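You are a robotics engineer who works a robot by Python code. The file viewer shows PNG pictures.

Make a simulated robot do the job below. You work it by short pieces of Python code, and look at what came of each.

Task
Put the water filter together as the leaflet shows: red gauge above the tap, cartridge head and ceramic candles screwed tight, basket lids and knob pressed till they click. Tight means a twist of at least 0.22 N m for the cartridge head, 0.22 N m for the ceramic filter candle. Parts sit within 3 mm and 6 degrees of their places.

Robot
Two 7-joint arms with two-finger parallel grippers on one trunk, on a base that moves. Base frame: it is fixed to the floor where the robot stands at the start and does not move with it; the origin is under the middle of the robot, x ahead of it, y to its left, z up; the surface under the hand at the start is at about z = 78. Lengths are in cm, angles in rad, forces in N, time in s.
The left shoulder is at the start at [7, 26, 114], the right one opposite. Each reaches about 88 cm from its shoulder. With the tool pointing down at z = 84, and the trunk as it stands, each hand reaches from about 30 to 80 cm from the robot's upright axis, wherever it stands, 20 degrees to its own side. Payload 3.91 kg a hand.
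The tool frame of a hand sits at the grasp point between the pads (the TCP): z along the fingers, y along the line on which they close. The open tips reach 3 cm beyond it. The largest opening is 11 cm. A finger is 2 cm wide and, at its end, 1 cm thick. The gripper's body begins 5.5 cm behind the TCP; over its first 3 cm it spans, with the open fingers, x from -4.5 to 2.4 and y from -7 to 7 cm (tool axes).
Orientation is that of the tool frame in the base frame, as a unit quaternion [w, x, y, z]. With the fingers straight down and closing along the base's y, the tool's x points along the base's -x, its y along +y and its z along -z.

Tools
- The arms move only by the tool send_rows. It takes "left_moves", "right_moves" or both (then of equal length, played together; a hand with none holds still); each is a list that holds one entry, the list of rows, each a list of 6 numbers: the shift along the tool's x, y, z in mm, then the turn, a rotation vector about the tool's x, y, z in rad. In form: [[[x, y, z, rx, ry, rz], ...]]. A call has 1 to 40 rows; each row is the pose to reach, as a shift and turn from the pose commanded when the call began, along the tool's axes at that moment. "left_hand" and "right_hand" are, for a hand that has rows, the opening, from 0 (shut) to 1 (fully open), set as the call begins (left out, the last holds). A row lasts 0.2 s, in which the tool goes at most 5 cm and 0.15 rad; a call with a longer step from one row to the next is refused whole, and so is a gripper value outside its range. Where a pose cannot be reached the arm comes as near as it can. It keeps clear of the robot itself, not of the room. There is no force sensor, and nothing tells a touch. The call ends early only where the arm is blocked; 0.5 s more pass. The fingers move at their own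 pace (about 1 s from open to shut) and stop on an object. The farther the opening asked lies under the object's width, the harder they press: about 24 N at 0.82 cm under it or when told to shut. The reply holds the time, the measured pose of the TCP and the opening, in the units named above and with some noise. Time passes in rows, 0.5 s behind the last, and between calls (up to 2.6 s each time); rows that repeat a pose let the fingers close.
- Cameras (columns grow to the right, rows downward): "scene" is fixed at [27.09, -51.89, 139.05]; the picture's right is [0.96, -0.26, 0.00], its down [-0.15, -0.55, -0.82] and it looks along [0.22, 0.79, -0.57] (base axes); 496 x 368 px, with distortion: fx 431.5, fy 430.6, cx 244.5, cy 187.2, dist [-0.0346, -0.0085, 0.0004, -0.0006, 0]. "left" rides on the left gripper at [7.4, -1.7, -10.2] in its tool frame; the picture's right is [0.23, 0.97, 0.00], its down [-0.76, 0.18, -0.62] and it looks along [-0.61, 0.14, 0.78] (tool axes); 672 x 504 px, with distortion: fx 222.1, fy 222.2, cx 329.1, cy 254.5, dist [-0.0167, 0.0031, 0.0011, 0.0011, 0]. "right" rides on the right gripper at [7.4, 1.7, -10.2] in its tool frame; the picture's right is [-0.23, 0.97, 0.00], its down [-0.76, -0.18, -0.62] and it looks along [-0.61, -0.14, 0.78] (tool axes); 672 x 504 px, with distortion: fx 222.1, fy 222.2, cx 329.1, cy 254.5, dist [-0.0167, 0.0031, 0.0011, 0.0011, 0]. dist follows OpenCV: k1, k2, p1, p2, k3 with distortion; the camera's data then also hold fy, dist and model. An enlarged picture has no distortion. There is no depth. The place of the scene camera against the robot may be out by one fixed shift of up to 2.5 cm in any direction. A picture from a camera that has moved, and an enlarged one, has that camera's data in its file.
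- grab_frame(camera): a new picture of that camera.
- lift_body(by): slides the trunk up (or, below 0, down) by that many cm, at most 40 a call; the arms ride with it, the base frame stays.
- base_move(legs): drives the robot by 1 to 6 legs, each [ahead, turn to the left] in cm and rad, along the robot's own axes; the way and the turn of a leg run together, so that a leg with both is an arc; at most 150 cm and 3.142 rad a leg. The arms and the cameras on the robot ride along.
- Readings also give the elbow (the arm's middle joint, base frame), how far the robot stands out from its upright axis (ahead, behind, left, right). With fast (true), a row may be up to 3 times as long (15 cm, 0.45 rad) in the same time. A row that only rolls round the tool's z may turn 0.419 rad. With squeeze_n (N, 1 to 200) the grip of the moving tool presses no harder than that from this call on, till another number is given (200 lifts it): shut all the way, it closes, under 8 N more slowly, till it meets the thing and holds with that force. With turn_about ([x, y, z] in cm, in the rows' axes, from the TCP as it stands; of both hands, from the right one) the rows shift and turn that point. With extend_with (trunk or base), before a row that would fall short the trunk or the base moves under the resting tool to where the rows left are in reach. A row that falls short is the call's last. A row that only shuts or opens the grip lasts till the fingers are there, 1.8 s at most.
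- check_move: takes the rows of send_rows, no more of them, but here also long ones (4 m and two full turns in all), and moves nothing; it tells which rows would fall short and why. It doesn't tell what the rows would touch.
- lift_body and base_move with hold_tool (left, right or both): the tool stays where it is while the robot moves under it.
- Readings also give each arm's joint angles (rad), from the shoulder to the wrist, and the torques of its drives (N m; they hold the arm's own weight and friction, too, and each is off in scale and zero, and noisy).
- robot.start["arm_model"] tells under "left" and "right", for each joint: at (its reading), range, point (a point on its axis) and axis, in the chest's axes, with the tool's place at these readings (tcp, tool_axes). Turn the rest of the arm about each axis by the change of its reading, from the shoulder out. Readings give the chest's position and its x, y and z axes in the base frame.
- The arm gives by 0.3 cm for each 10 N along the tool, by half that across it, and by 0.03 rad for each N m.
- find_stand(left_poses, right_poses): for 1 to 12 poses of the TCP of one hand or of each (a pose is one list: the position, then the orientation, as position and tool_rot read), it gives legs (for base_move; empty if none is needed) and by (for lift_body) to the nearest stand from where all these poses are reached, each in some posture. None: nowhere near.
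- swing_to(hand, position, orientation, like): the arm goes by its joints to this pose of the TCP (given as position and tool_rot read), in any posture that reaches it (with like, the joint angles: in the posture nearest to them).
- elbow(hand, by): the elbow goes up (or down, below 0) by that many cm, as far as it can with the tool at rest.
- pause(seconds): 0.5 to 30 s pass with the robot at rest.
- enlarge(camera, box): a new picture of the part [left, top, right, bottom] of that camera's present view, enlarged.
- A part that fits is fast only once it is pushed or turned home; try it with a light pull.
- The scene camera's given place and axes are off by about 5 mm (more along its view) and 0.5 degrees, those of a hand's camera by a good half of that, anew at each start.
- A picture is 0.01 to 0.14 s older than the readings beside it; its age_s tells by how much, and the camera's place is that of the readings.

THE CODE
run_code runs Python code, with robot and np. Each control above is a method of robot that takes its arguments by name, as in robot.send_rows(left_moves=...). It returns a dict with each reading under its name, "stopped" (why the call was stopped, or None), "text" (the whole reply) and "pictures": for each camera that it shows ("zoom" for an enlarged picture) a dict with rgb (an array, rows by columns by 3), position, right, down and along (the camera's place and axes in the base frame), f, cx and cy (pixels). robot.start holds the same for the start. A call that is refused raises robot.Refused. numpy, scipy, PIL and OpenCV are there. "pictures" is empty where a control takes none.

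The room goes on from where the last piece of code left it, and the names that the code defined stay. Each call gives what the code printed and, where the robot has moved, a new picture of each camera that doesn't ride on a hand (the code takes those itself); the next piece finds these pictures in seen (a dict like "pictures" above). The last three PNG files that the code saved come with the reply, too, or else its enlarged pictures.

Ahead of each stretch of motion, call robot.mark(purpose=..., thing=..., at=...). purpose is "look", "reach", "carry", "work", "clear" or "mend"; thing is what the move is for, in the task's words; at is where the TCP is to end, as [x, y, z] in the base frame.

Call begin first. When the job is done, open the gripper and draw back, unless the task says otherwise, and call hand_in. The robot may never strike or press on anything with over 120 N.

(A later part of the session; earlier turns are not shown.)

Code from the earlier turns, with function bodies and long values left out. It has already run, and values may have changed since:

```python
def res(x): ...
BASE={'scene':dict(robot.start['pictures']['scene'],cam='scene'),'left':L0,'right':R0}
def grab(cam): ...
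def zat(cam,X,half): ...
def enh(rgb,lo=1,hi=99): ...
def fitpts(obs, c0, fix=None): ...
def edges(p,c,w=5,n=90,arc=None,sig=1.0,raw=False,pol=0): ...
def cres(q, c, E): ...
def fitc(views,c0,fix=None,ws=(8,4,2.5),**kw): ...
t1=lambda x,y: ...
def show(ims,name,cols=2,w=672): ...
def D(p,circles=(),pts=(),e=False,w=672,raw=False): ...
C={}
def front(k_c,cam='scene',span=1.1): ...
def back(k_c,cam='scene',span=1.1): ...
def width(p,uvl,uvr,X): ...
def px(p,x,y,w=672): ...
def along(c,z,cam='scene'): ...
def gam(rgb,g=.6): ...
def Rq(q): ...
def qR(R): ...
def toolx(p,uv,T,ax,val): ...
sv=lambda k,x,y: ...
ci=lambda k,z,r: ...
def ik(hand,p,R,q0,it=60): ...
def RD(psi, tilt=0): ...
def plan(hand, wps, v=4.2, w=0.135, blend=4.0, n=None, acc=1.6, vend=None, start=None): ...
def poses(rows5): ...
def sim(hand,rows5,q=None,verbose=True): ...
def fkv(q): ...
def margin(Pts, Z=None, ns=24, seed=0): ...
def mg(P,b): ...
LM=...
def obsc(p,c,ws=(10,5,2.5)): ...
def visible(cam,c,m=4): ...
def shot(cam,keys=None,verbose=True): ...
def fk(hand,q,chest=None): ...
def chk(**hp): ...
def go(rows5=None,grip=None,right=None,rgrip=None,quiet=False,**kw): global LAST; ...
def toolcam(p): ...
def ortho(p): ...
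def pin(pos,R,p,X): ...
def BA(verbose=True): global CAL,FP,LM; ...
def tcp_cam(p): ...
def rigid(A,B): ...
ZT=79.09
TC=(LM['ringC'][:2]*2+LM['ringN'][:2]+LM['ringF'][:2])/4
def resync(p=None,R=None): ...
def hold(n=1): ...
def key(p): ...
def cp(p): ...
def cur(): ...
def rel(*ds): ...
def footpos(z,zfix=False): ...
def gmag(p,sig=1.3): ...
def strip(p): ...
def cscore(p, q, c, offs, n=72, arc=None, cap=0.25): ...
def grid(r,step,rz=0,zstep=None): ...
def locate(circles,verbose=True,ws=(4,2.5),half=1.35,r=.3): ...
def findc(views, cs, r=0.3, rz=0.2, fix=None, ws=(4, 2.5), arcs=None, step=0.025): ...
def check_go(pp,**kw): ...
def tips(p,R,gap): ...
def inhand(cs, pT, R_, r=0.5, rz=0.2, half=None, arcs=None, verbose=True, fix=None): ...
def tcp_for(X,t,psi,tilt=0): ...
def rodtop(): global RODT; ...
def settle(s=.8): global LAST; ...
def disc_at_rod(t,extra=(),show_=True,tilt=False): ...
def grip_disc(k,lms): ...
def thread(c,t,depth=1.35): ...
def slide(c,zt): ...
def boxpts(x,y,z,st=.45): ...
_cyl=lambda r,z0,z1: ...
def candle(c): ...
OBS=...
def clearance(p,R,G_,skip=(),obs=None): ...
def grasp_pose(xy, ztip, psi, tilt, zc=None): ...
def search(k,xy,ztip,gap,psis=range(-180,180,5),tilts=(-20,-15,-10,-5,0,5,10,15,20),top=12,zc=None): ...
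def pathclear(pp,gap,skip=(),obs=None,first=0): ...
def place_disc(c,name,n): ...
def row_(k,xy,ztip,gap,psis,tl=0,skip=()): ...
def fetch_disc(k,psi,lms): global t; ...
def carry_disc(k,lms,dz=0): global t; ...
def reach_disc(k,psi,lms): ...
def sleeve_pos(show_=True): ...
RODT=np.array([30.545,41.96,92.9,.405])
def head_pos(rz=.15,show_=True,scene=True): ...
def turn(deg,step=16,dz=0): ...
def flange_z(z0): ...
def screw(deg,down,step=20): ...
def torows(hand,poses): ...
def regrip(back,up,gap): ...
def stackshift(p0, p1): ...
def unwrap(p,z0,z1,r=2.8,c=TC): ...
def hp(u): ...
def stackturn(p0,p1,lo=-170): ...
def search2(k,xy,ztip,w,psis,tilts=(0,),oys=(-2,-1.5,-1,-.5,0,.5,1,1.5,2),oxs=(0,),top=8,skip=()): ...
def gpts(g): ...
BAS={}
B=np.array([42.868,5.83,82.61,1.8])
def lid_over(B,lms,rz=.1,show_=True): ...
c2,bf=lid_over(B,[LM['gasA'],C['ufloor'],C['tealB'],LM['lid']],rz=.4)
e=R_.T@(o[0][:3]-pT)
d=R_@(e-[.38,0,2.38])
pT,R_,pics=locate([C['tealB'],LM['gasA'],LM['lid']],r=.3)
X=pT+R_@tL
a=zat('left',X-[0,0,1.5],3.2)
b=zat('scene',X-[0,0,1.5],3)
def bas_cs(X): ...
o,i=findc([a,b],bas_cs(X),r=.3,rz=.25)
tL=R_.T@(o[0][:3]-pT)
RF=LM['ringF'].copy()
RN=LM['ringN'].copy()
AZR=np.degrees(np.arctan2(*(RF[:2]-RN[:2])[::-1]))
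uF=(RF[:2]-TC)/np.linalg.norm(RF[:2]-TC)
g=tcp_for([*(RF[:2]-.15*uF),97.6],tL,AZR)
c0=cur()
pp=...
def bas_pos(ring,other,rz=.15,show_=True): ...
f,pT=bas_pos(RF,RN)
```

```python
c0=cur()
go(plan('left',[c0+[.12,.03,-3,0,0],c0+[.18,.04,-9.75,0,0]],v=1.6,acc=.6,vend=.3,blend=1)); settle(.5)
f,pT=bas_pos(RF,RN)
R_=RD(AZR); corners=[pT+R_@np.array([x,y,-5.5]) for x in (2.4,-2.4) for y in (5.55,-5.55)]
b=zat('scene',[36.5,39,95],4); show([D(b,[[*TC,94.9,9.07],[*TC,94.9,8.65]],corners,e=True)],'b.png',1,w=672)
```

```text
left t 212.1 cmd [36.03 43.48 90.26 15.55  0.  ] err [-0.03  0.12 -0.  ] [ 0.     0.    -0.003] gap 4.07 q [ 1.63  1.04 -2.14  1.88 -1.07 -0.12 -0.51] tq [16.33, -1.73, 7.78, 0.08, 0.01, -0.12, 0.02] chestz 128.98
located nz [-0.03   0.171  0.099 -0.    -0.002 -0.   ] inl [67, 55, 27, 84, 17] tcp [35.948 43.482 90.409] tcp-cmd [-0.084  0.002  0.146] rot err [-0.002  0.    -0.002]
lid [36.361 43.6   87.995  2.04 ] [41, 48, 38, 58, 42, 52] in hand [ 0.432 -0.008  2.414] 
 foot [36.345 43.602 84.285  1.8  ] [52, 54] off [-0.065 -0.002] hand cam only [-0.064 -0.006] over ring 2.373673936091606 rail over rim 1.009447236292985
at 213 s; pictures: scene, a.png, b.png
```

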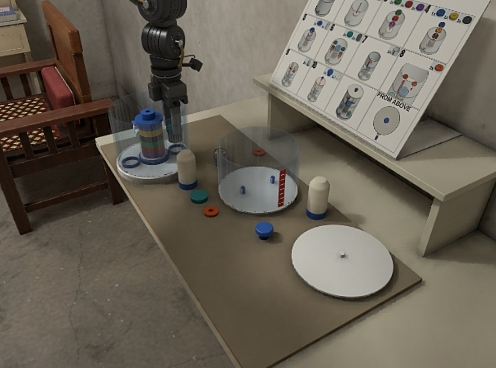

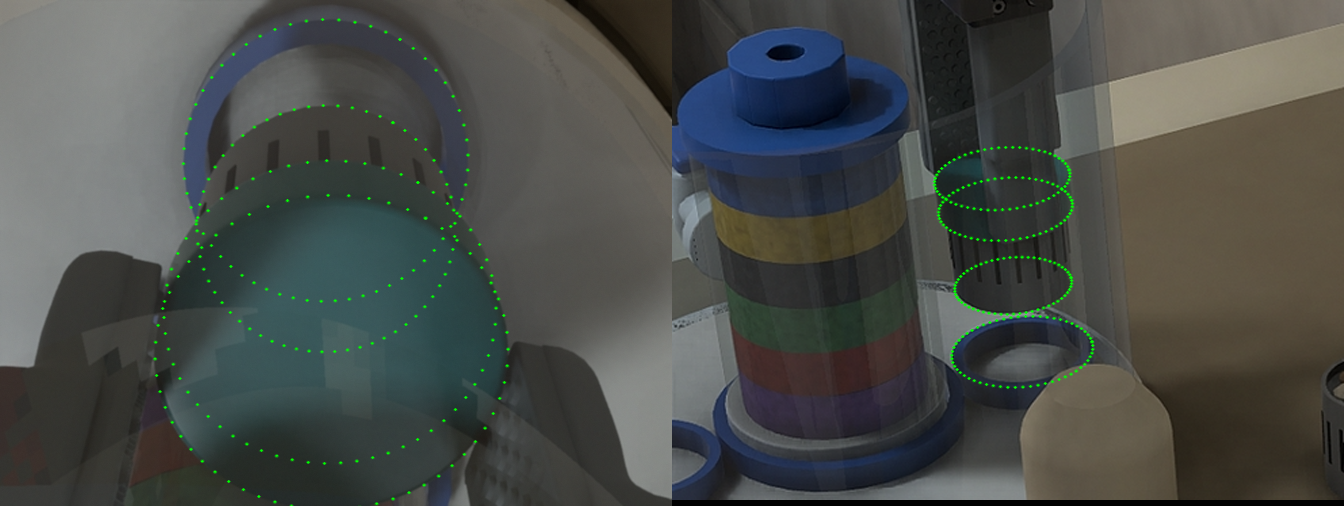

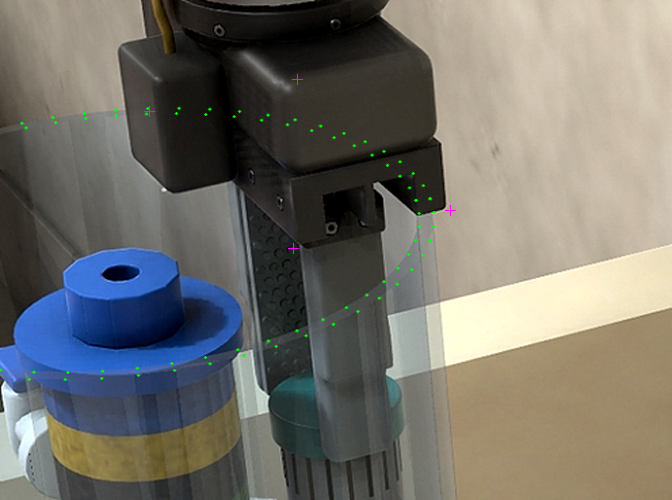

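```python
go(rel((.03,0,-.3),(.04,0,-.55),(.04,0,-.72))); settle(.6)
f,pT=bas_pos(RF,RN)
```

```text
left t 213.6 cmd [36.07 43.48 89.54 15.55  0.  ] err [ 0.08 -0.04  0.04] [-0.002 -0.    -0.001] gap 4.07 q [ 1.61  1.03 -2.14  1.86 -1.05 -0.13 -0.52] tq [16.63, -1.09, 7.66, 0.36, -0.03, -0.1, 0.01] chestz 128.98
located nz [-0.07   0.126  0.116  0.     0.001  0.   ] inl [60, 50, 21, 87, 25] tcp [36.024 43.522 89.643] tcp-cmd [-0.047  0.042  0.099] rot err [-0.001  0.002 -0.002]
lid [36.434 43.641 87.229  2.04 ] [38, 42, 42, 57, 48, 65] in hand [ 0.432 -0.008  2.414] 
 foot [36.42  43.644 83.519  1.8  ] [48, 60] off [0.01  0.041] hand cam only [0.007 0.042] over ring 1.6068686292536398 rail over rim 0.24306578361095887
at 214 s; pictures: scene, a.png
```

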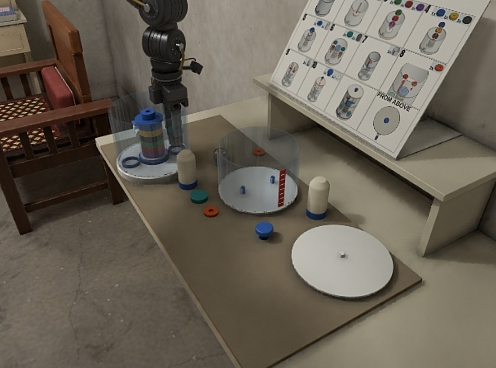

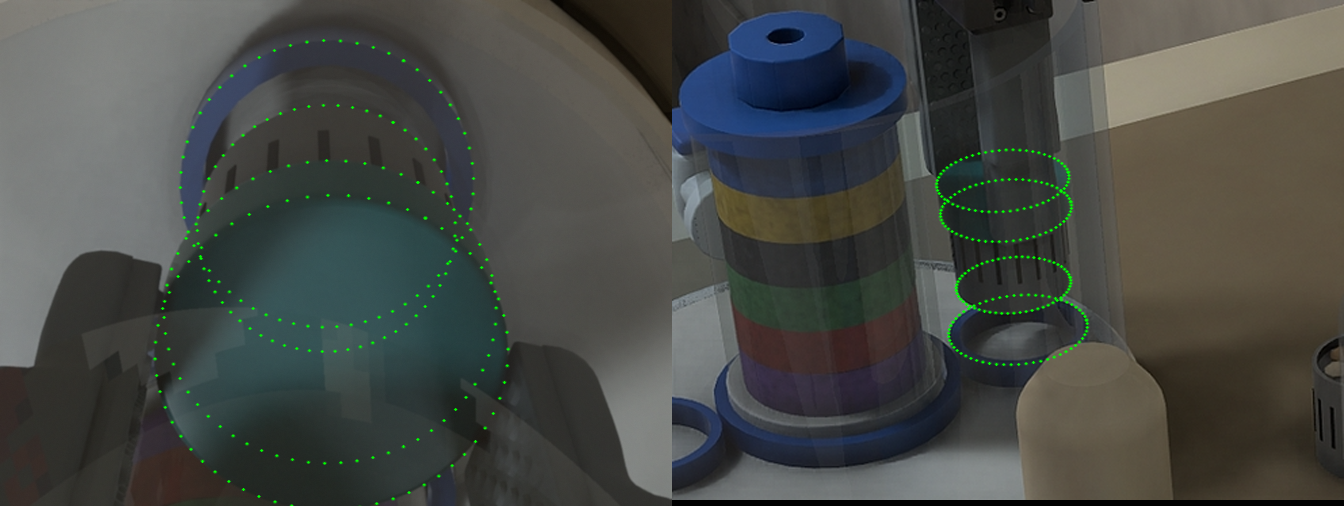

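```python
def ring_rel(ring,f):
    a=zat('left',[*ring[:2],82.7],2.8); b=zat('scene',[*ring[:2],82.7],2.8); out=[]
    for v in (a,b):
        o,i=findc([v],[ring,np.r_[ring[:3],1.86]],r=.1,rz=0,fix=[2],step=.02); of,i2=findc([v],[f],r=.06,rz=0,fix=[2],step=.02)
        print(v['cam'],'ring',o[0],i,'foot',of[0],i2,'off',of[0][:2]-o[0][:2]); out.append(D(v,o+of,e=True))
    show(out,'a.png')
ring_rel(RF,f)
```

```text
left ring [36.41  43.604 81.912  2.198] [67, 57] foot [36.42  43.644 83.519  1.8  ] [62] off [0.01  0.041]
scene ring [36.404 43.565 81.912  2.198] [62, 67] foot [36.43  43.66  83.519  1.8  ] [67] off [0.026 0.096]
at 214 s; pictures: a.png
```

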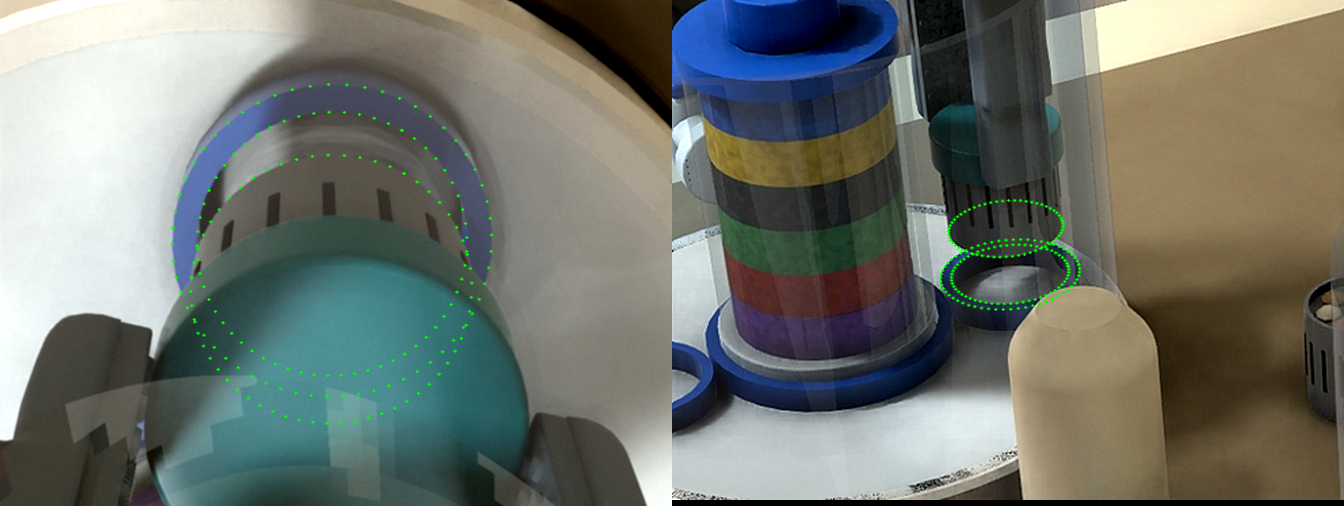

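```python
go(rel((-.008,-.03,-.03))); settle(.6)
f,pT=bas_pos(RF,RN,show_=False); ring_rel(RF,f)
```

```text
left t 214.4 cmd [36.06 43.45 89.51 15.55  0.  ] err [ 0.06 -0.01  0.08] [-0.002 -0.    -0.003] gap 4.07 q [ 1.61  1.03 -2.14  1.86 -1.05 -0.13 -0.52] tq [16.84, -0.94, 7.56, 0.3, -0.04, -0.05, 0.02] chestz 128.98
located nz [-0.151  0.157 -0.063  0.002 -0.    -0.   ] inl [60, 52, 37, 88, 25] tcp [36.01  43.437 89.61 ] tcp-cmd [-0.053 -0.013  0.096] rot err [-0.002  0.001 -0.002]
lid [36.422 43.555 87.196  2.04 ] [37, 54, 28, 52, 47, 51] in hand [ 0.432 -0.008  2.414] 
 foot [36.407 43.553 83.486  1.8  ] [50, 54] off [-0.004 -0.051] hand cam only [-0.004 -0.052] over ring 1.5739779422161888 rail over rim 0.2099803023830873
left ring [36.41  43.604 81.912  2.198] [68, 62] foot [36.407 43.553 83.486  1.8  ] [48] off [-0.004 -0.051]
scene ring [36.403 43.565 81.912  2.198] [65, 61] foot [36.428 43.599 83.486  1.8  ] [67] off [0.025 0.035]
at 215 s; pictures: scene, a.png
```

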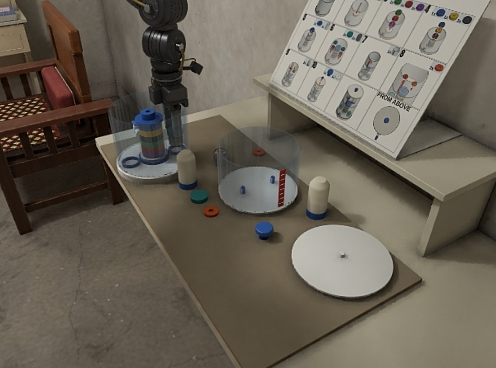

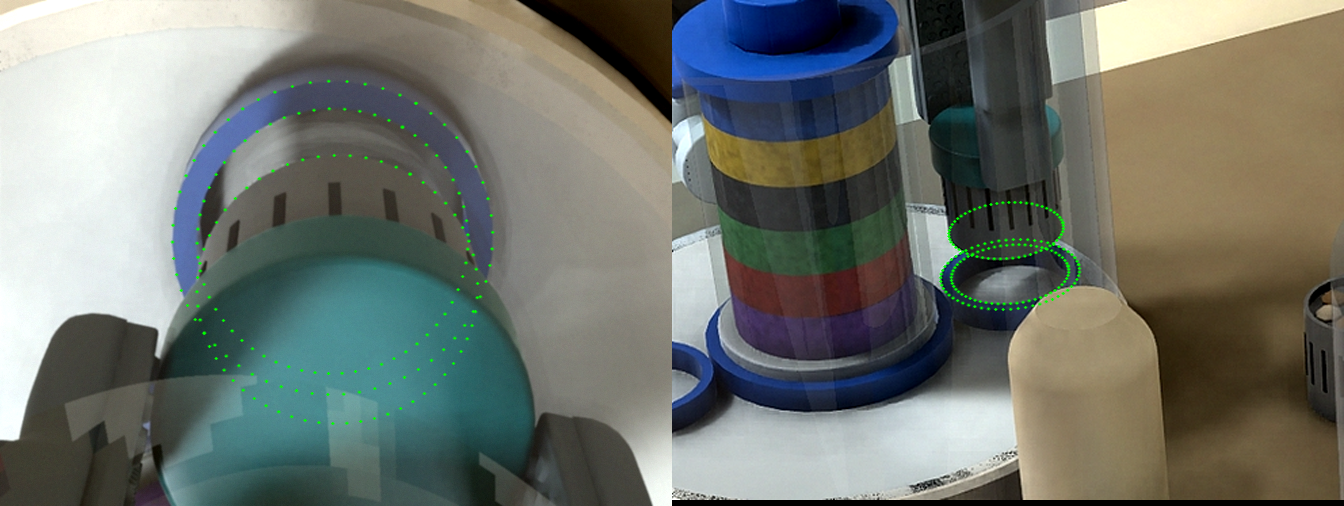

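```python
go(rel((-.005,.014,0))); settle(.6)
f,pT=bas_pos(RF,RN,show_=False); ring_rel(RF,f)
```

```text
left t 215.4 cmd [36.06 43.46 89.51 15.55  0.  ] err [ 0.13 -0.07  0.03] [-0.002 -0.    -0.003] gap 4.07 q [ 1.61  1.03 -2.14  1.86 -1.05 -0.13 -0.52] tq [16.23, -1.5, 7.52, 0.14, 0.03, -0.06, 0.0] chestz 128.98
located nz [-0.143  0.164 -0.064  0.001  0.    -0.   ] inl [48, 61, 40, 90, 17] tcp [36.019 43.443 89.574] tcp-cmd [-0.039 -0.021  0.06 ] rot err [-0.001  0.001 -0.002]
lid [36.431 43.563 87.16   2.04 ] [38, 47, 51, 52, 38, 61] in hand [ 0.432 -0.008  2.414] 
 foot [36.416 43.56  83.45   1.8  ] [57, 64] off [ 0.006 -0.043] hand cam only [ 0.006 -0.043] over ring 1.5379512584437123 rail over rim 0.1739131375905174
left ring [36.41  43.604 81.912  2.198] [62, 61] foot [36.416 43.56  83.45   1.8  ] [52] off [ 0.006 -0.043]
scene ring [36.404 43.565 81.912  2.198] [64, 62] foot [36.42  43.579 83.45   1.8  ] [68] off [0.016 0.014]
at 216 s; pictures: scene, a.png
```

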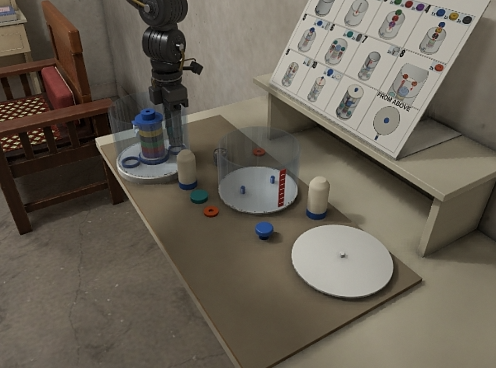

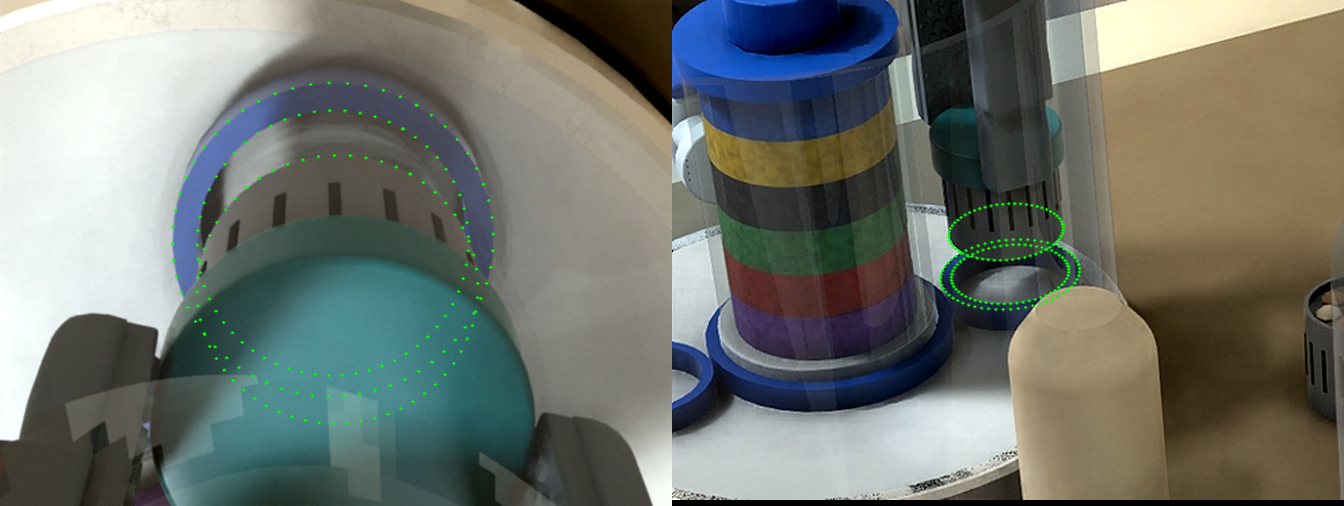

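```python
robot.mark(purpose='clear',thing='mineral basket',at=[*cur()[:2],101])
go(hold(),grip=4.8); settle(.5)
def seated(ring,other):
    pT,R_,pics=locate([LM['ringC'],LM['candA'],ring]); grab('scene')
    a=zat('left',[*ring[:2],83.3],3.2); b=zat('scene',[*ring[:2],83.3],3)
    o,i=findc([a,b],bas_cs([*ring[:2],81.11+3.74])[:2],r=.5,rz=.5); print('lid',o[0],i,'off',o[0][:2]-ring[:2])
    show([D(a,o,e=True),D(b,o,e=True)],'a.png')
seated(RF,RN)
```

```text
left t 216.6 cmd [36.06 43.46 89.51 15.55  0.  ] err [-0.02 -0.05 -0.01] [-0.002 -0.    -0.003] gap 4.76 q [ 1.61  1.03 -2.14  1.86 -1.05 -0.13 -0.52] tq [16.99, -0.72, 7.6, 0.44, -0.05, -0.05, 0.04] chestz 128.98
located nz [ 0.02   0.06  -0.007  0.001 -0.001 -0.   ] inl [34, 84, 67] tcp [35.949 43.485 89.56 ] tcp-cmd [-0.11   0.02   0.046] rot err [-0.001  0.002 -0.003]
lid [36.404 43.593 84.859  2.04 ] [50, 38, 71, 62] off [-0.006 -0.01 ]
at 217 s; pictures: scene, a.png
```

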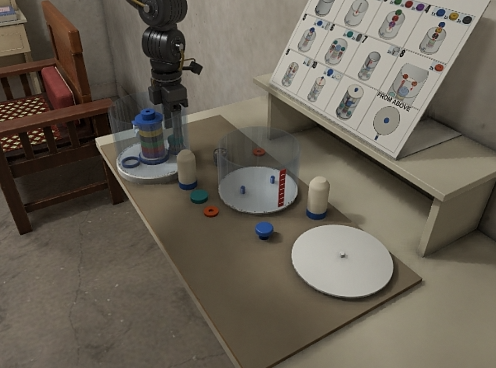

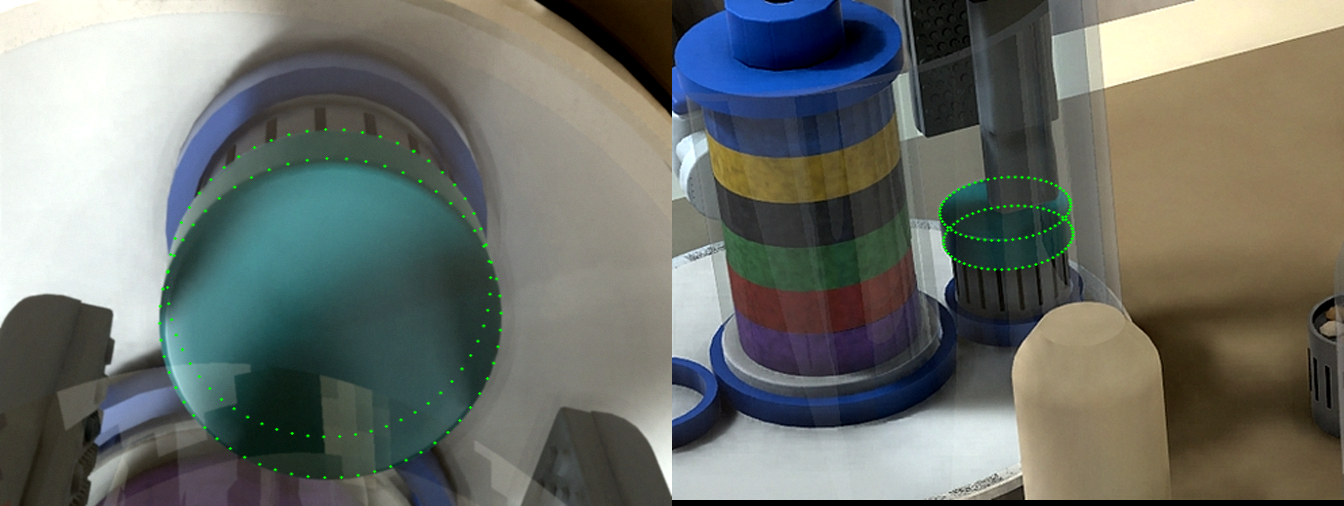

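```python
out=[]
for oy in (-3,-2.5,-2,-1.5,-1,0,1,1.5,2,2.5,3):
    gap=4.1+2*abs(oy)+1.0; G_=gpts(gap)
    for psi in list(range(30,70,5))+list(range(115,160,5))+list(range(-65,-15,5)):
        for tl in (-12,-6,0,6):
            R=RD(psi,tl); p=grasp_pose(C['tealB'][:2],ZT+.15,psi,tl)+oy*R[:,1]
            d,wh=clearance(p,R,G_,skip=('tealB',)); out.append((d,psi,tl,oy,wh))
out.sort(key=lambda o:-(min(o[0],1.0)-.012*abs(o[2])-.08*abs(o[3]))); print(out[:14]); print([o for o in out if o[2]==0][:6])
row_('basB',BAS['basB'][:2],81.7,5.2,range(60,125,5)); row_('basB',BAS['basB'][:2],81.7,5.2,range(-70,-20,10))
```

```text
[(0.95, 140, 0, -3, 'upper'), (0.93, 145, 0, -3, 'candA'), (0.88, 135, 0, -3, 'upper'), (0.8, 150, 0, -3, 'candA'), (0.9, 50, -12, -2.5, 'upper'), (0.72, 145, 0, -2.5, 'candA'), (0.9, 50, -12, -3, 'upper'), (0.7, 140, 0, -2.5, 'upper'), (0.77, 125, 6, -2.5, 'candA'), (0.77, -55, -6, 2.5, 'candA'), (0.83, 45, -12, -2.5, 'candA'), (0.77, 125, 6, -3, 'candA'), (0.77, -55, -6, 3, 'candA'), (0.69, -55, -6, 2, 'upper')]
[(0.95, 140, 0, -3, 'upper'), (0.93, 145, 0, -3, 'candA'), (0.88, 135, 0, -3, 'upper'), (0.8, 150, 0, -3, 'candA'), (0.72, 145, 0, -2.5, 'candA'), (0.7, 140, 0, -2.5, 'upper')]
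basB [(60, 0.52, 'upper'), (65, 0.78, 'upper'), (70, 1.1, 'upper'), (75, 1.48, 'upper'), (80, 1.57, 'upper'), (85, 1.5, 'upper'), (90, 1.49, 'upper'), (95, 1.42, 'lower'), (100, 1.41, 'lower'), (105, 1.47, 'lower'), (110, 1.18, 'lower'), (115, 0.46, 'lower'), (120, 0.0, 'lower')]
basB [(-70, 1.6, 'lower'), (-60, 2.07, 'lower'), (-50, 2.66, 'upper'), (-40, 2.06, 'upper'), (-30, 1.24, 'upper')]
at 217 s; pictures: none, as the robot has not moved
```

```python
c0=cur()
check_go(plan('left',[c0+[-.1,0,10.5,0,0]],v=3.5,acc=1.0))
g=grasp_pose(C['tealB'][:2],ZT+.65,141,0)-2.5*RD(141)[:,1]+[.05,0,0]; c0=cur()
robot.mark(purpose='reach',thing='basket lid',at=[float(v) for v in g-[0,0,.5]])
pp=plan('left',[(*(c0[:2]+[0,-3]),102,30,0),(*g[:2],98,138,0),(*g[:2],91,141,0),(*g,141,0)],blend=[3,4,2],vend=.7)
print(pathclear(pp,10.1,skip=('tealB',),first=2))
check_go(pp,grip=10.1)
pT,R_,pics=locate([LM['candA'],C['tealB'],LM['ringN']],r=.3); grab('scene')
a=zat('left',C['tealB'][:3],3); b=zat('scene',C['tealB'][:3],4)
o,i=findc([a,b],[[*C['tealB'][:2],80.13,2.04],[*C['tealB'][:2],ZT,2.03]],rz=0,fix=[2]); e=R_.T@(o[0][:3]-pT); print(o[0],i,'in tool',e,clearance(pT-[0,0,.5],R_,gpts(10.1),('tealB',)))
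show([BASE['left']['rgb'],D(b,o,tips(pT,R_,10.1))],'a.png')
```

```text
left t 218.9 cmd [ 35.96  43.46 100.01  15.55   0.  ] err [ 0.02  0.04 -0.14] [-0.002 -0.    -0.001] gap 4.76 q [ 1.84  1.1  -2.07  2.   -1.29  0.01 -0.43] tq [16.11, -4.25, 8.32, -0.23, -0.07, 0.01, -0.01] chestz 129.24
(0.68, 'upper', 20)
left t 224.0 cmd [ 37.09  22.59  82.74 141.     0.  ] err [-0.12 -0.   -0.08] [-0.003  0.003 -0.006] gap 10.15 q [ 1.37  0.52 -2.04  1.81 -1.05 -0.29  2.13] tq [20.2, -0.12, 7.25, 1.19, -0.02, -0.1, 0.11] chestz 128.98
located nz [-0.043 -0.02   0.031  0.001 -0.001  0.001] inl [90, 64] tcp [36.998 22.623 82.664] tcp-cmd [-0.089  0.032 -0.076] rot err [-0.003  0.    -0.006]
[38.615 24.542 80.13   2.04 ] [64, 51, 81, 64] in tool [-0.029  2.516  2.527] (0.76, 'upper')
at 224 s; pictures: scene, a.png
```

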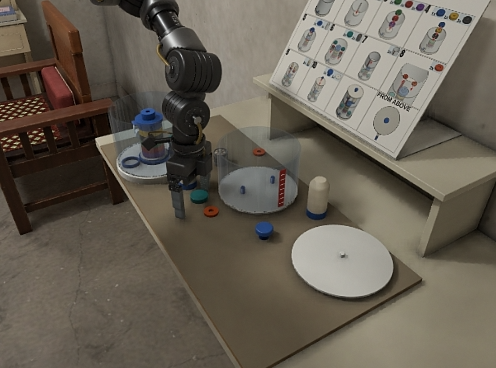

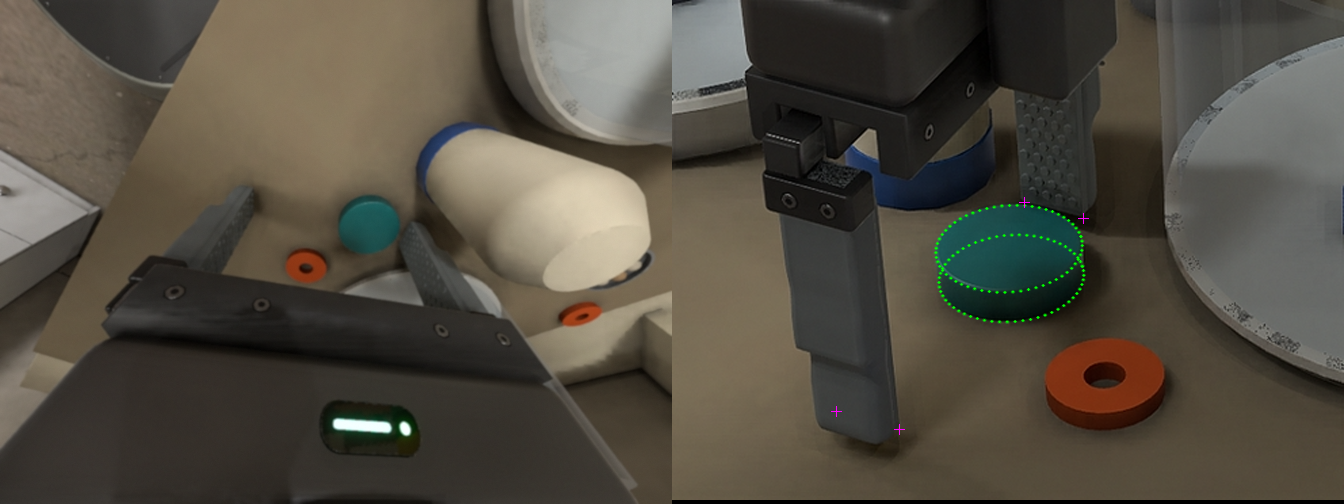

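```python
go(rel((0,0,-.25),(0,0,-.42)))
r=go(hold(),grip=0,squeeze_n=8)
if r['left_finger_gap']>4.2: r=go(hold(),grip=0)
pT,R_,pics=locate([LM['candA'],LM['gasA'],LM['ringN']],r=.3)
X=pT+R_@[0,0,2.1]
tL,out,a=inhand([[*X[:2],80.128,2.04],[*X[:2],ZT,2.03]],pT,R_,r=.5,rz=.1); im=D(a,out)
assert abs(tL[0])<.45 and 3.9<r['left_finger_gap']<4.15
OBS.pop('tealB'); B=np.array([46.548,37.69,82.6,1.8])
robot.mark(purpose='carry',thing='basket lid',at=[*B[:2],85])
g=tcp_for([*B[:2],B[2]+.45+1.04],tL,88)+[0.06,0.03,.05]; c0=cur()
pp=plan('left',[(*c0[:2],91,141,0),(*(c0[:2]+[1,1]),97.5,132,0),(*g[:2],97.5,90,0),(*g[:2],92,88,0),(*g,88,0)],blend=[2,4,4,2],acc=.8,vend=.6)
print(pathclear(pp,4.1,skip=('basB',)))
check_go(pp); settle(.5)
lmB=[LM['gasB'],C['ufloor'],LM['candA'],LM['ringF']]
c,bf=lid_over(B,lmB); show([im],'b.png',1)
```

```text
left t 224.7 cmd [ 37.09  22.59  82.32 141.     0.  ] err [-0.05  0.05 -0.08] [-0.003  0.003 -0.006] gap 10.15 q [ 1.36  0.52 -2.04  1.8  -1.04 -0.29  2.12] tq [19.98, -0.38, 7.04, 0.91, 0.01, -0.08, -0.03] chestz 128.98
left t 229.2 cmd [ 37.09  22.59  82.32 141.     0.  ] err [ 0.1  -0.12 -0.07] [-0.003  0.003 -0.006] gap 4.03 q [ 1.36  0.52 -2.04  1.79 -1.04 -0.29  2.12] tq [20.22, 0.49, 7.3, 0.99, 0.0, 0.03, -0.01] chestz 128.98
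located nz [ 0.098 -0.177 -0.033 -0.    -0.003 -0.002] inl [87, 84] tcp [37.094 22.566 82.251] tcp-cmd [ 0.008 -0.025 -0.069] rot err [-0.003  0.003 -0.004]
in hand [ 0.109 -0.017  2.066] [41, 41]
(0.68, 'upper', 0)
left t 233.2 cmd [46.62 37.61 86.21 88.    0.  ] err [-0.06  0.01 -0.03] [0.003 0.003 0.004] gap 4.02 q [ 1.52  0.7  -2.13  1.45 -0.98  0.02  0.74] tq [22.13, 0.09, 7.12, -0.17, -0.02, -0.11, 0.06] chestz 129.02
located nz [-0.107 -0.077 -0.154  0.002  0.001  0.001] inl [94, 31, 24, 62] tcp [46.544 37.616 86.227] tcp-cmd [-0.077  0.005  0.021] rot err [0.    0.002 0.003]
lid [46.535 37.688 84.094  2.04 ] [57, 52, 67, 42] basket foot [46.617 37.673 79.09   1.8  ] [54, 38] off [-0.082  0.015] (hand cam only [-0.083  0.014] ) lid bottom over rim 0.4544108334928154 in hand [ 0.071 -0.007  2.133]
at 234 s; pictures: scene, a.png, b.png
```

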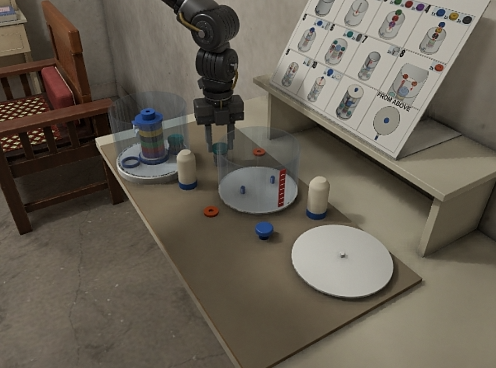

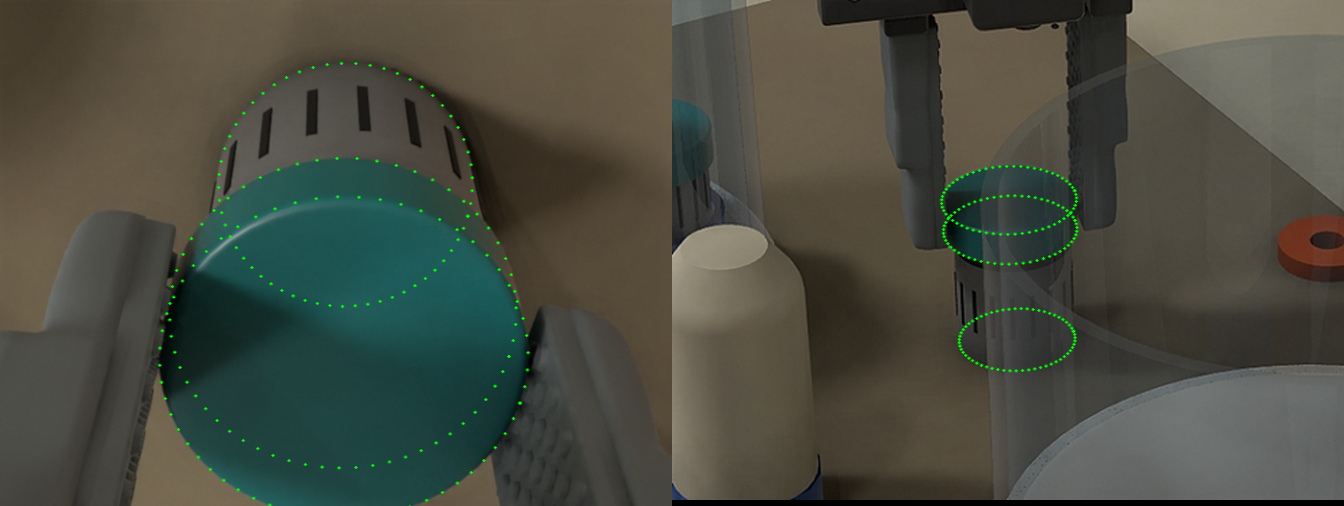

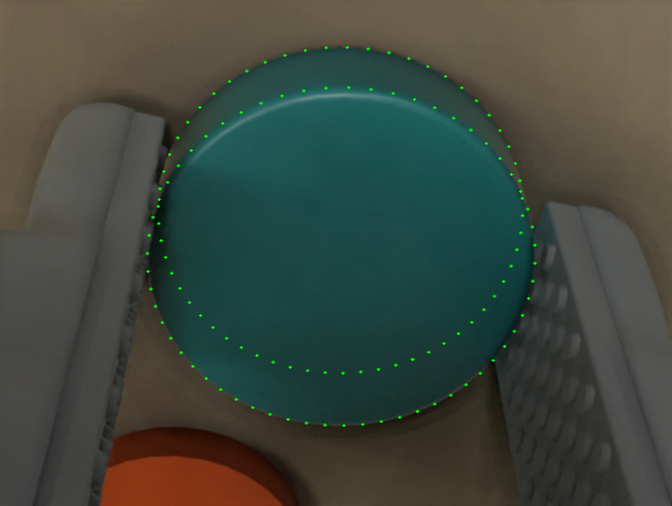

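```python
tL=np.array([.071,-.007,2.133]); B[:2]=bf[:2]
go(rel((.05,-.005,-.1),(.05,-.005,-.27)))
c,bf=lid_over(B,lmB); d=bf[:2]-c[:2]
assert np.linalg.norm(d)<.075
d=d*.4
go(rel((*d,-.15),(*d,-.35),(*d,-.55),(*d,-.75),(*d,-.9)))
c,bf=lid_over(B,lmB,rz=.3)
assert c[2]<83.05
robot.mark(purpose='work',thing='basket lid',at=[*c[:2],84.8]); B[:2]=bf[:2]
go(rel((0,0,-.1),(0,0,-.25),(0,0,-.45),(0,0,-.7),(0,0,-.95),(0,0,-1.2),(0,0,-1.35)),grip=0,squeeze_n=22)
c2,bf=lid_over(B,lmB,rz=.4)
```

```text
left t 234.4 cmd [46.67 37.61 85.94 88.    0.  ] err [-0.08 -0.16 -0.1 ] [0.003 0.003 0.004] gap 4.02 q [ 1.51  0.7  -2.13  1.45 -0.98  0.02  0.74] tq [22.0, -0.4, 7.23, -0.21, -0.01, -0.11, 0.08] chestz 129.02
located nz [-0.105 -0.021 -0.03  -0.     0.001 -0.002] inl [94, 30, 18, 57] tcp [46.573 37.52  85.933] tcp-cmd [-0.099 -0.086 -0.003] rot err [0.004 0.001 0.003]
lid [46.578 37.617 83.869  2.04 ] [25, 44, 71, 57] basket foot [46.617 37.673 79.09   1.8  ] [58, 41] off [-0.04  -0.056] (hand cam only [-0.052 -0.079] ) lid bottom over rim 0.22850416276719443 in hand [0.089 0.004 2.064]
left t 235.6 cmd [46.69 37.63 85.04 88.    0.  ] err [-0.05 -0.01 -0.1 ] [ 0.001 -0.001  0.004] gap 4.02 q [ 1.49  0.69 -2.13  1.42 -0.96  0.02  0.73] tq [19.93, 0.57, 5.87, -0.54, -0.12, -0.13, 0.02] chestz 129.06
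located nz [-0.057 -0.031 -0.164 -0.001  0.001 -0.001] inl [97, 28, 22, 57] tcp [46.652 37.589 85.032] tcp-cmd [-0.035 -0.039 -0.004] rot err [-0.    -0.     0.003]
lid [46.658 37.63  82.877  2.04 ] [27, 41, 30, 35] basket foot [46.661 37.715 79.09   1.8  ] [50, 24] off [-0.003 -0.085] (hand cam only [-0.006 -0.088] ) lid bottom over rim -0.7634799927676568 in hand [0.041 0.005 2.155]
left t 237.3 cmd [46.69 37.63 83.69 88.    0.  ] err [-0.06  0.02  1.1 ] [ 0.003 -0.009 -0.002] gap 3.97 q [ 1.48  0.68 -2.12  1.41 -0.96  0.02  0.71] tq [8.96, -3.01, 3.0, 1.03, 0.73, 0.5, 0.01] chestz 128.99
located nz [-0.106 -0.101 -0.066  0.001 -0.    -0.001] inl [95, 37, 20, 51] tcp [46.674 37.6   84.854] tcp-cmd [-0.014 -0.028  1.169] rot err [ 0.003 -0.006 -0.003]
lid [46.68  37.696 82.796  2.04 ] [40, 40, 51, 50] basket foot [46.686 37.695 79.09   1.8  ] [42, 37] off [-0.006  0.   ] (hand cam only [-0.006 -0.018] ) lid bottom over rim -0.8436579019397215 in hand [ 0.089 -0.009  2.058]
at 237 s; pictures: scene, a.png
```

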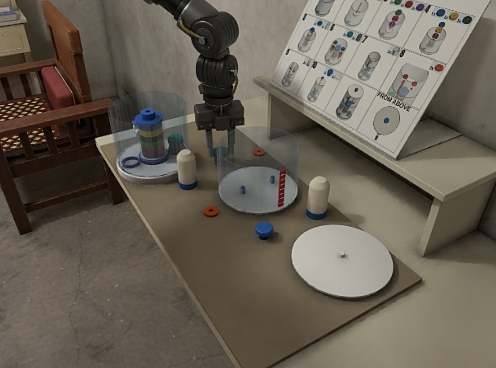

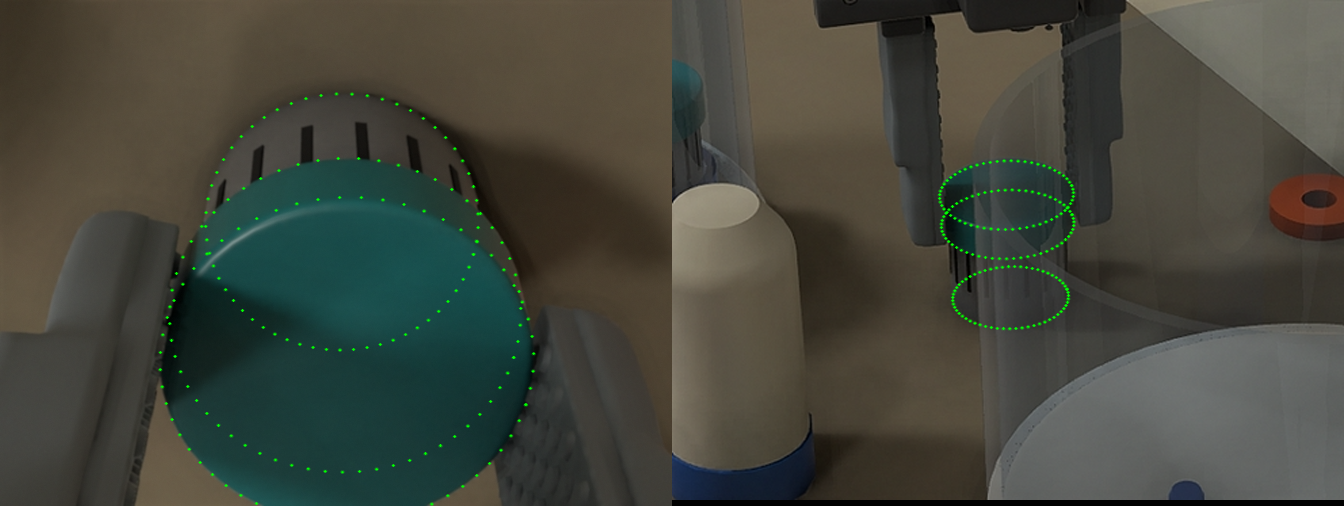

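```python
go(rel((0,0,.6),(0,0,1.15)),quiet=True)
go(hold(),grip=5.0,quiet=True)
pT,R_,pics=locate(lmB,r=.3); grab('scene')
a=zat('left',c2[:3],3); b=zat('scene',c2[:3],3)
o,i=findc([a,b],[[*c2[:2],82.83,2.04],[*c2[:2],81.79,2.03]],r=.25,rz=0,fix=[2]); e=R_.T@(o[0][:3]-pT); print(o[0],i,e)
d=R_@(e-[.38,0,2.37]); print(d)
go(rel(d))
go(hold(),grip=0,squeeze_n=6)
go(rel((0,0,.25),(0,0,.6),(0,0,.9)))
tL=np.array([.38,0,2.38])
pT,R_,pics=locate(lmB,r=.3); grab('scene')
X=pT+R_@tL; a=zat('left',X-[0,0,1.5],3.2); b=zat('scene',X-[0,0,1.5],3)
o,i=findc([a,b],bas_cs(X),r=.3,rz=.25); tL=R_.T@(o[0][:3]-pT); print(o,i,tL)
show([D(a,o),D(b,o,tips(pT,R_,4.06))],'a.png')
uN=(RN[:2]-TC)/np.linalg.norm(RN[:2]-TC); PSN=AZR+180
g=tcp_for([*(RN[:2]-.15*uN),97.6],tL,PSN); c0=cur()
pp=plan('left',[(*c0[:2],95,88,0),(*(c0[:2]+[-2,.3]),104,115,0),(*g[:2],104,PSN,0),(*g,PSN,0)],blend=[2,4,2.2],v=3.6,acc=.7,vend=.6)
print(pathclear(pp[:-6],4.1,skip=('basB',)))
full=np.vstack([pp,plan('left',[(*g[:2],89.5,PSN,0)],start=pp[-1])]); print(len(full)); chk(left=full[:40]); sim('left',full)
```

```text
located nz [-0.116  0.03   0.043  0.001  0.001 -0.001] inl [95, 32, 21, 50] tcp [46.614 37.543 84.751] tcp-cmd [-0.074 -0.085 -0.084] rot err [-0.004 -0.002 -0.004]
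[46.708 37.599 82.83   2.04 ] [80, 40, 82, 55] [0.069 0.089 1.921]
[ 0.076 -0.313  0.45 ]
left t 239.4 cmd [46.76 37.32 85.29 88.    0.  ] err [ 0.03 -0.19  0.02] [-0.003 -0.003 -0.005] gap 4.97 q [ 1.51  0.68 -2.15  1.44 -0.95  0.03  0.74] tq [21.83, -0.61, 7.18, -0.69, -0.1, 0.01, 0.08] chestz 129.03
left t 240.6 cmd [46.76 37.32 85.29 88.    0.  ] err [ 0.06 -0.19  0.  ] [-0.004 -0.001 -0.005] gap 4.02 q [ 1.51  0.68 -2.14  1.44 -0.95  0.03  0.74] tq [22.03, 0.31, 6.98, -0.26, -0.1, -0.03, 0.08] chestz 129.03
left t 241.7 cmd [46.76 37.32 86.19 88.    0.  ] err [ 0.21  0.   -0.26] [-0.004 -0.001 -0.005] gap 4.02 q [ 1.52  0.69 -2.14  1.45 -0.96  0.03  0.74] tq [22.61, -0.68, 7.26, -0.69, -0.09, 0.03, -0.01] chestz 129.01
located nz [-0.048 -0.194 -0.164 -0.    -0.    -0.   ] inl [97, 34, 18, 54] tcp [46.793 37.308 86.031] tcp-cmd [ 0.03  -0.007 -0.155] rot err [-0.003 -0.001 -0.005]
[array([46.802, 37.745, 83.578,  2.04 ]), array([46.802, 37.745, 82.538,  2.03 ]), array([46.802, 37.745, 79.868,  1.8  ])] [65, 47, 24, 67, 51, 47] [ 0.444 -0.012  2.451]
(1.84, 'lower', 0)
28
left hand would fall short: row 20 (row 20: joint 7 at its end (1 is at the shoulder); short by 0.5 cm and 0.017 rad; another posture of the arm reaches the last pose; with extend_with the robot looks for a place from which the rows are in reach)
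left 28 q [ 1.803  1.046 -2.552  2.228 -0.848 -0.342  2.834] elbow [ 19.749  57.722 131.307] err 0.0046
at 242 s; pictures: scene, a.png
```

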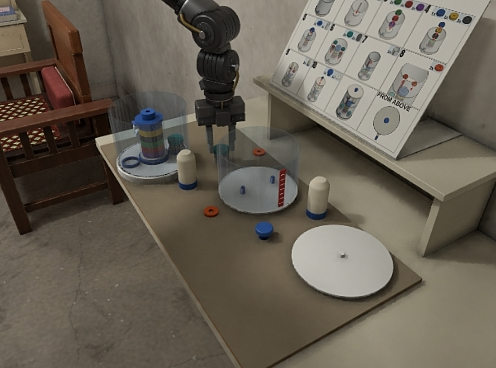

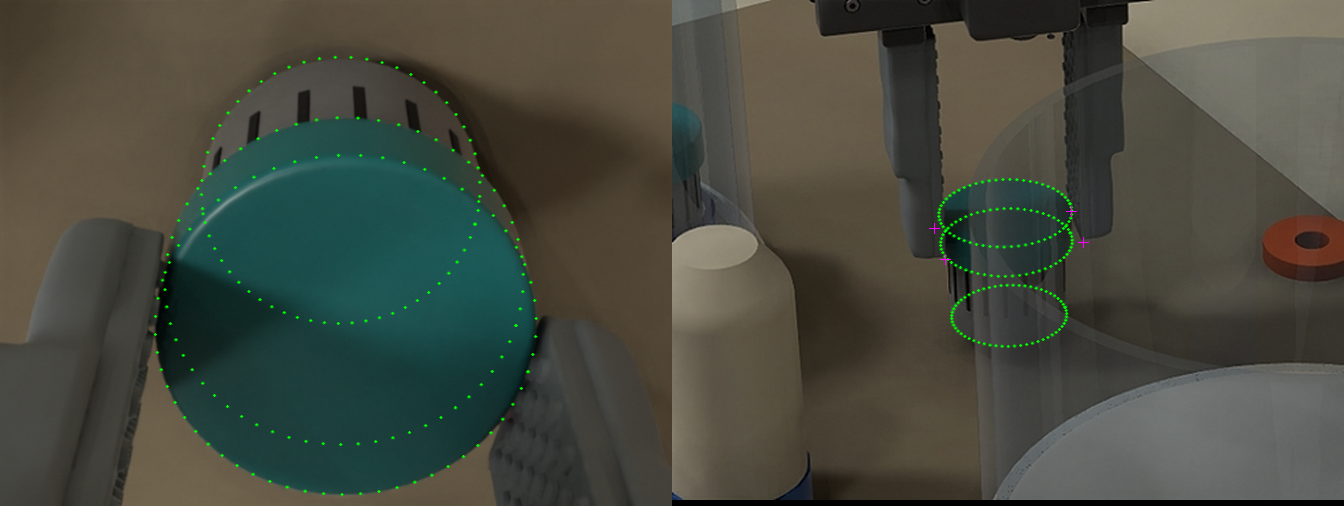

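```python
OBS.pop('basB')
g=tcp_for([*(RN[:2]-.15*uN),97.6],tL,187); c0=cur()
pp=plan('left',[(*c0[:2],95,88,0),(*(c0[:2]+[-2,.3]),103.5,115,0),(*g[:2],103.5,185,0),(*g,187,0)],blend=[2,4,2.0],v=3.6,acc=.7,vend=.6)
g2=tcp_for([*RN[:2],87],tL,194)
full=np.vstack([pp,plan('left',[(*g2[:2],89.5,194,0)],start=pp[-1],v=2)]); print(len(full))
assert chk(left=full[:40])
robot.mark(purpose='carry',thing='mineral basket',at=[*g2[:2],89.6])
go(pp); settle(.5)
def bas_pos(ring,other,rz=.15,show_=True):
    pT,R_,pics=locate([ring,np.r_[ring[:3],1.86],LM['ringC'],LM['candA'],[*RODT[:2],92.05,3.305]][:4]); grab('scene')
    X=pT+R_@tL; a=zat('left',X-[0,0,2],3.6); b=zat('scene',X-[0,0,2.5],3.5)
    o,i=findc([a,b],bas_cs(X),r=.3,rz=rz)
    ob,ib=findc([a,b],[o[2]],r=.12,rz=0,fix=[2],step=.02); oa,ia=findc([a],[o[2]],r=.12,rz=0,fix=[2],step=.02)
    print('lid',o[0],i,'in hand',R_.T@(o[0][:3]-pT),'\n foot',ob[0],ib,'off',ob[0][:2]-ring[:2],'hand cam only',oa[0][:2]-ring[:2],'over ring',ob[0][2]-ring[2],'rail over rim',pT[2]+5.5-94.9)
    if show_: show([D(a,o[:2]+ob+[ring]),D(b,o[:2]+ob+[ring])],'a.png')
    return ob[0],pT
f,pT=bas_pos(RN,RF)
```

```text
29
every row is in reach
left t 246.6 cmd [ 25.24  40.44 100.05 187.     0.  ] err [-0.1   0.04  0.04] [ 0.     0.    -0.006] gap 4.02 q [ 1.95  1.2  -2.19  2.44 -1.3  -0.11  2.87] tq [11.35, -4.87, 6.59, 0.17, 0.02, -0.07, 0.01] chestz 129.15
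located nz [ 0.088  0.027 -0.184  0.     0.001 -0.001] inl [91, 91, 40, 82] tcp [ 25.195  40.397 100.122] tcp-cmd [-0.047 -0.042  0.07 ] rot err [ 0.    -0.001 -0.008]
lid [24.774 40.333 97.656  2.04 ] [48, 55, 41, 65, 47, 61] in hand [ 0.43  -0.016  2.465] 
 foot [24.786 40.337 93.946  1.8  ] [50, 57] off [0.128 0.004] hand cam only [0.129 0.004] over ring 12.032760670542316 rail over rim 10.721523913023134
at 247 s; pictures: scene, a.png
```

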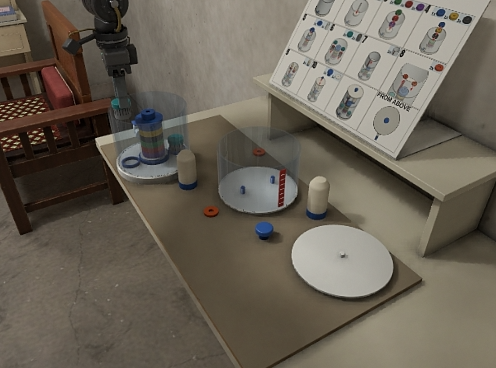

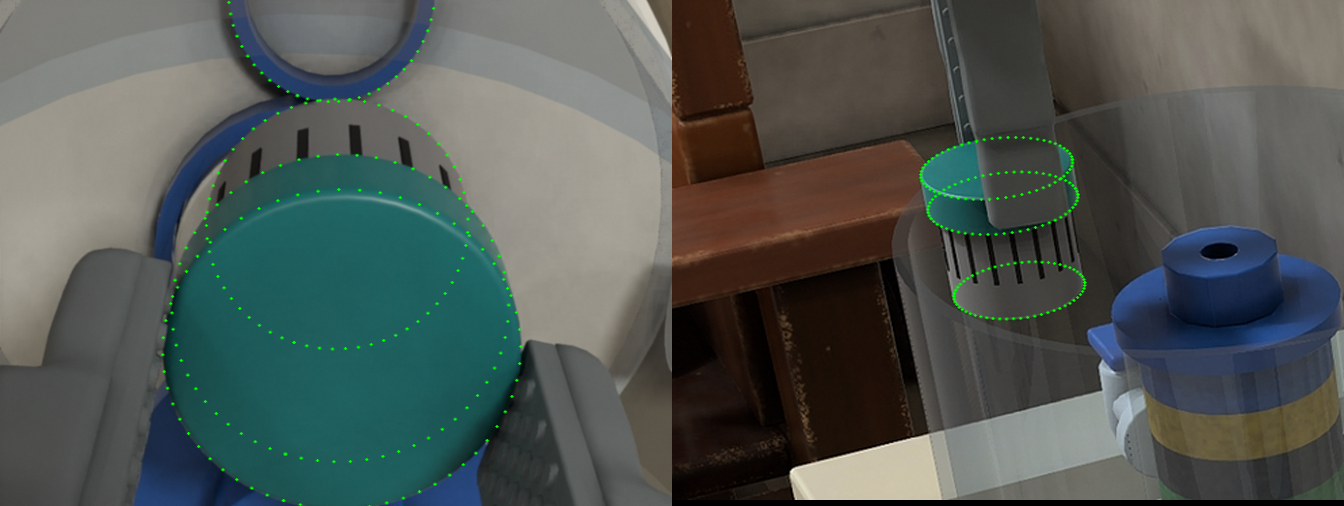

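```python
tL=np.array([.435,-.014,2.46]); c0=cur()
dr=(RD(187)@tL-RD(194)@tL)[:2]
check_go(plan('left',[c0+[*(dr*.3),-3,2,0],c0+[*(dr+[-.08,0]),-9.95,7,0]],v=1.6,acc=.6,vend=.3,blend=1)); settle(.5)
f,pT=bas_pos(RN,RF)
```

```text
left t 249.6 cmd [ 25.15  40.49  90.1  194.     0.  ] err [ 0.06 -0.02 -0.08] [ 0.001  0.004 -0.006] gap 4.02 q [ 1.55  1.17 -2.12  2.26 -1.11 -0.36  2.82] tq [12.25, -0.69, 6.22, 1.53, -0.01, -0.09, 0.01] chestz 129.09
located nz [ 0.081 -0.019 -0.233  0.     0.001  0.001] inl [67, 54, 20, 22] tcp [25.152 40.513 90.079] tcp-cmd [ 0.001  0.022 -0.023] rot err [ 0.001  0.001 -0.008]
lid [24.747 40.415 87.576  2.04 ] [48, 38, 60, 52, 52, 54] in hand [ 0.416 -0.003  2.503] 
 foot [24.747 40.415 83.866  1.8  ] [58, 52] off [0.089 0.082] hand cam only [0.089 0.082] over ring 1.9528121425252039 rail over rim 0.6788655636955383
at 250 s; pictures: scene, a.png
```

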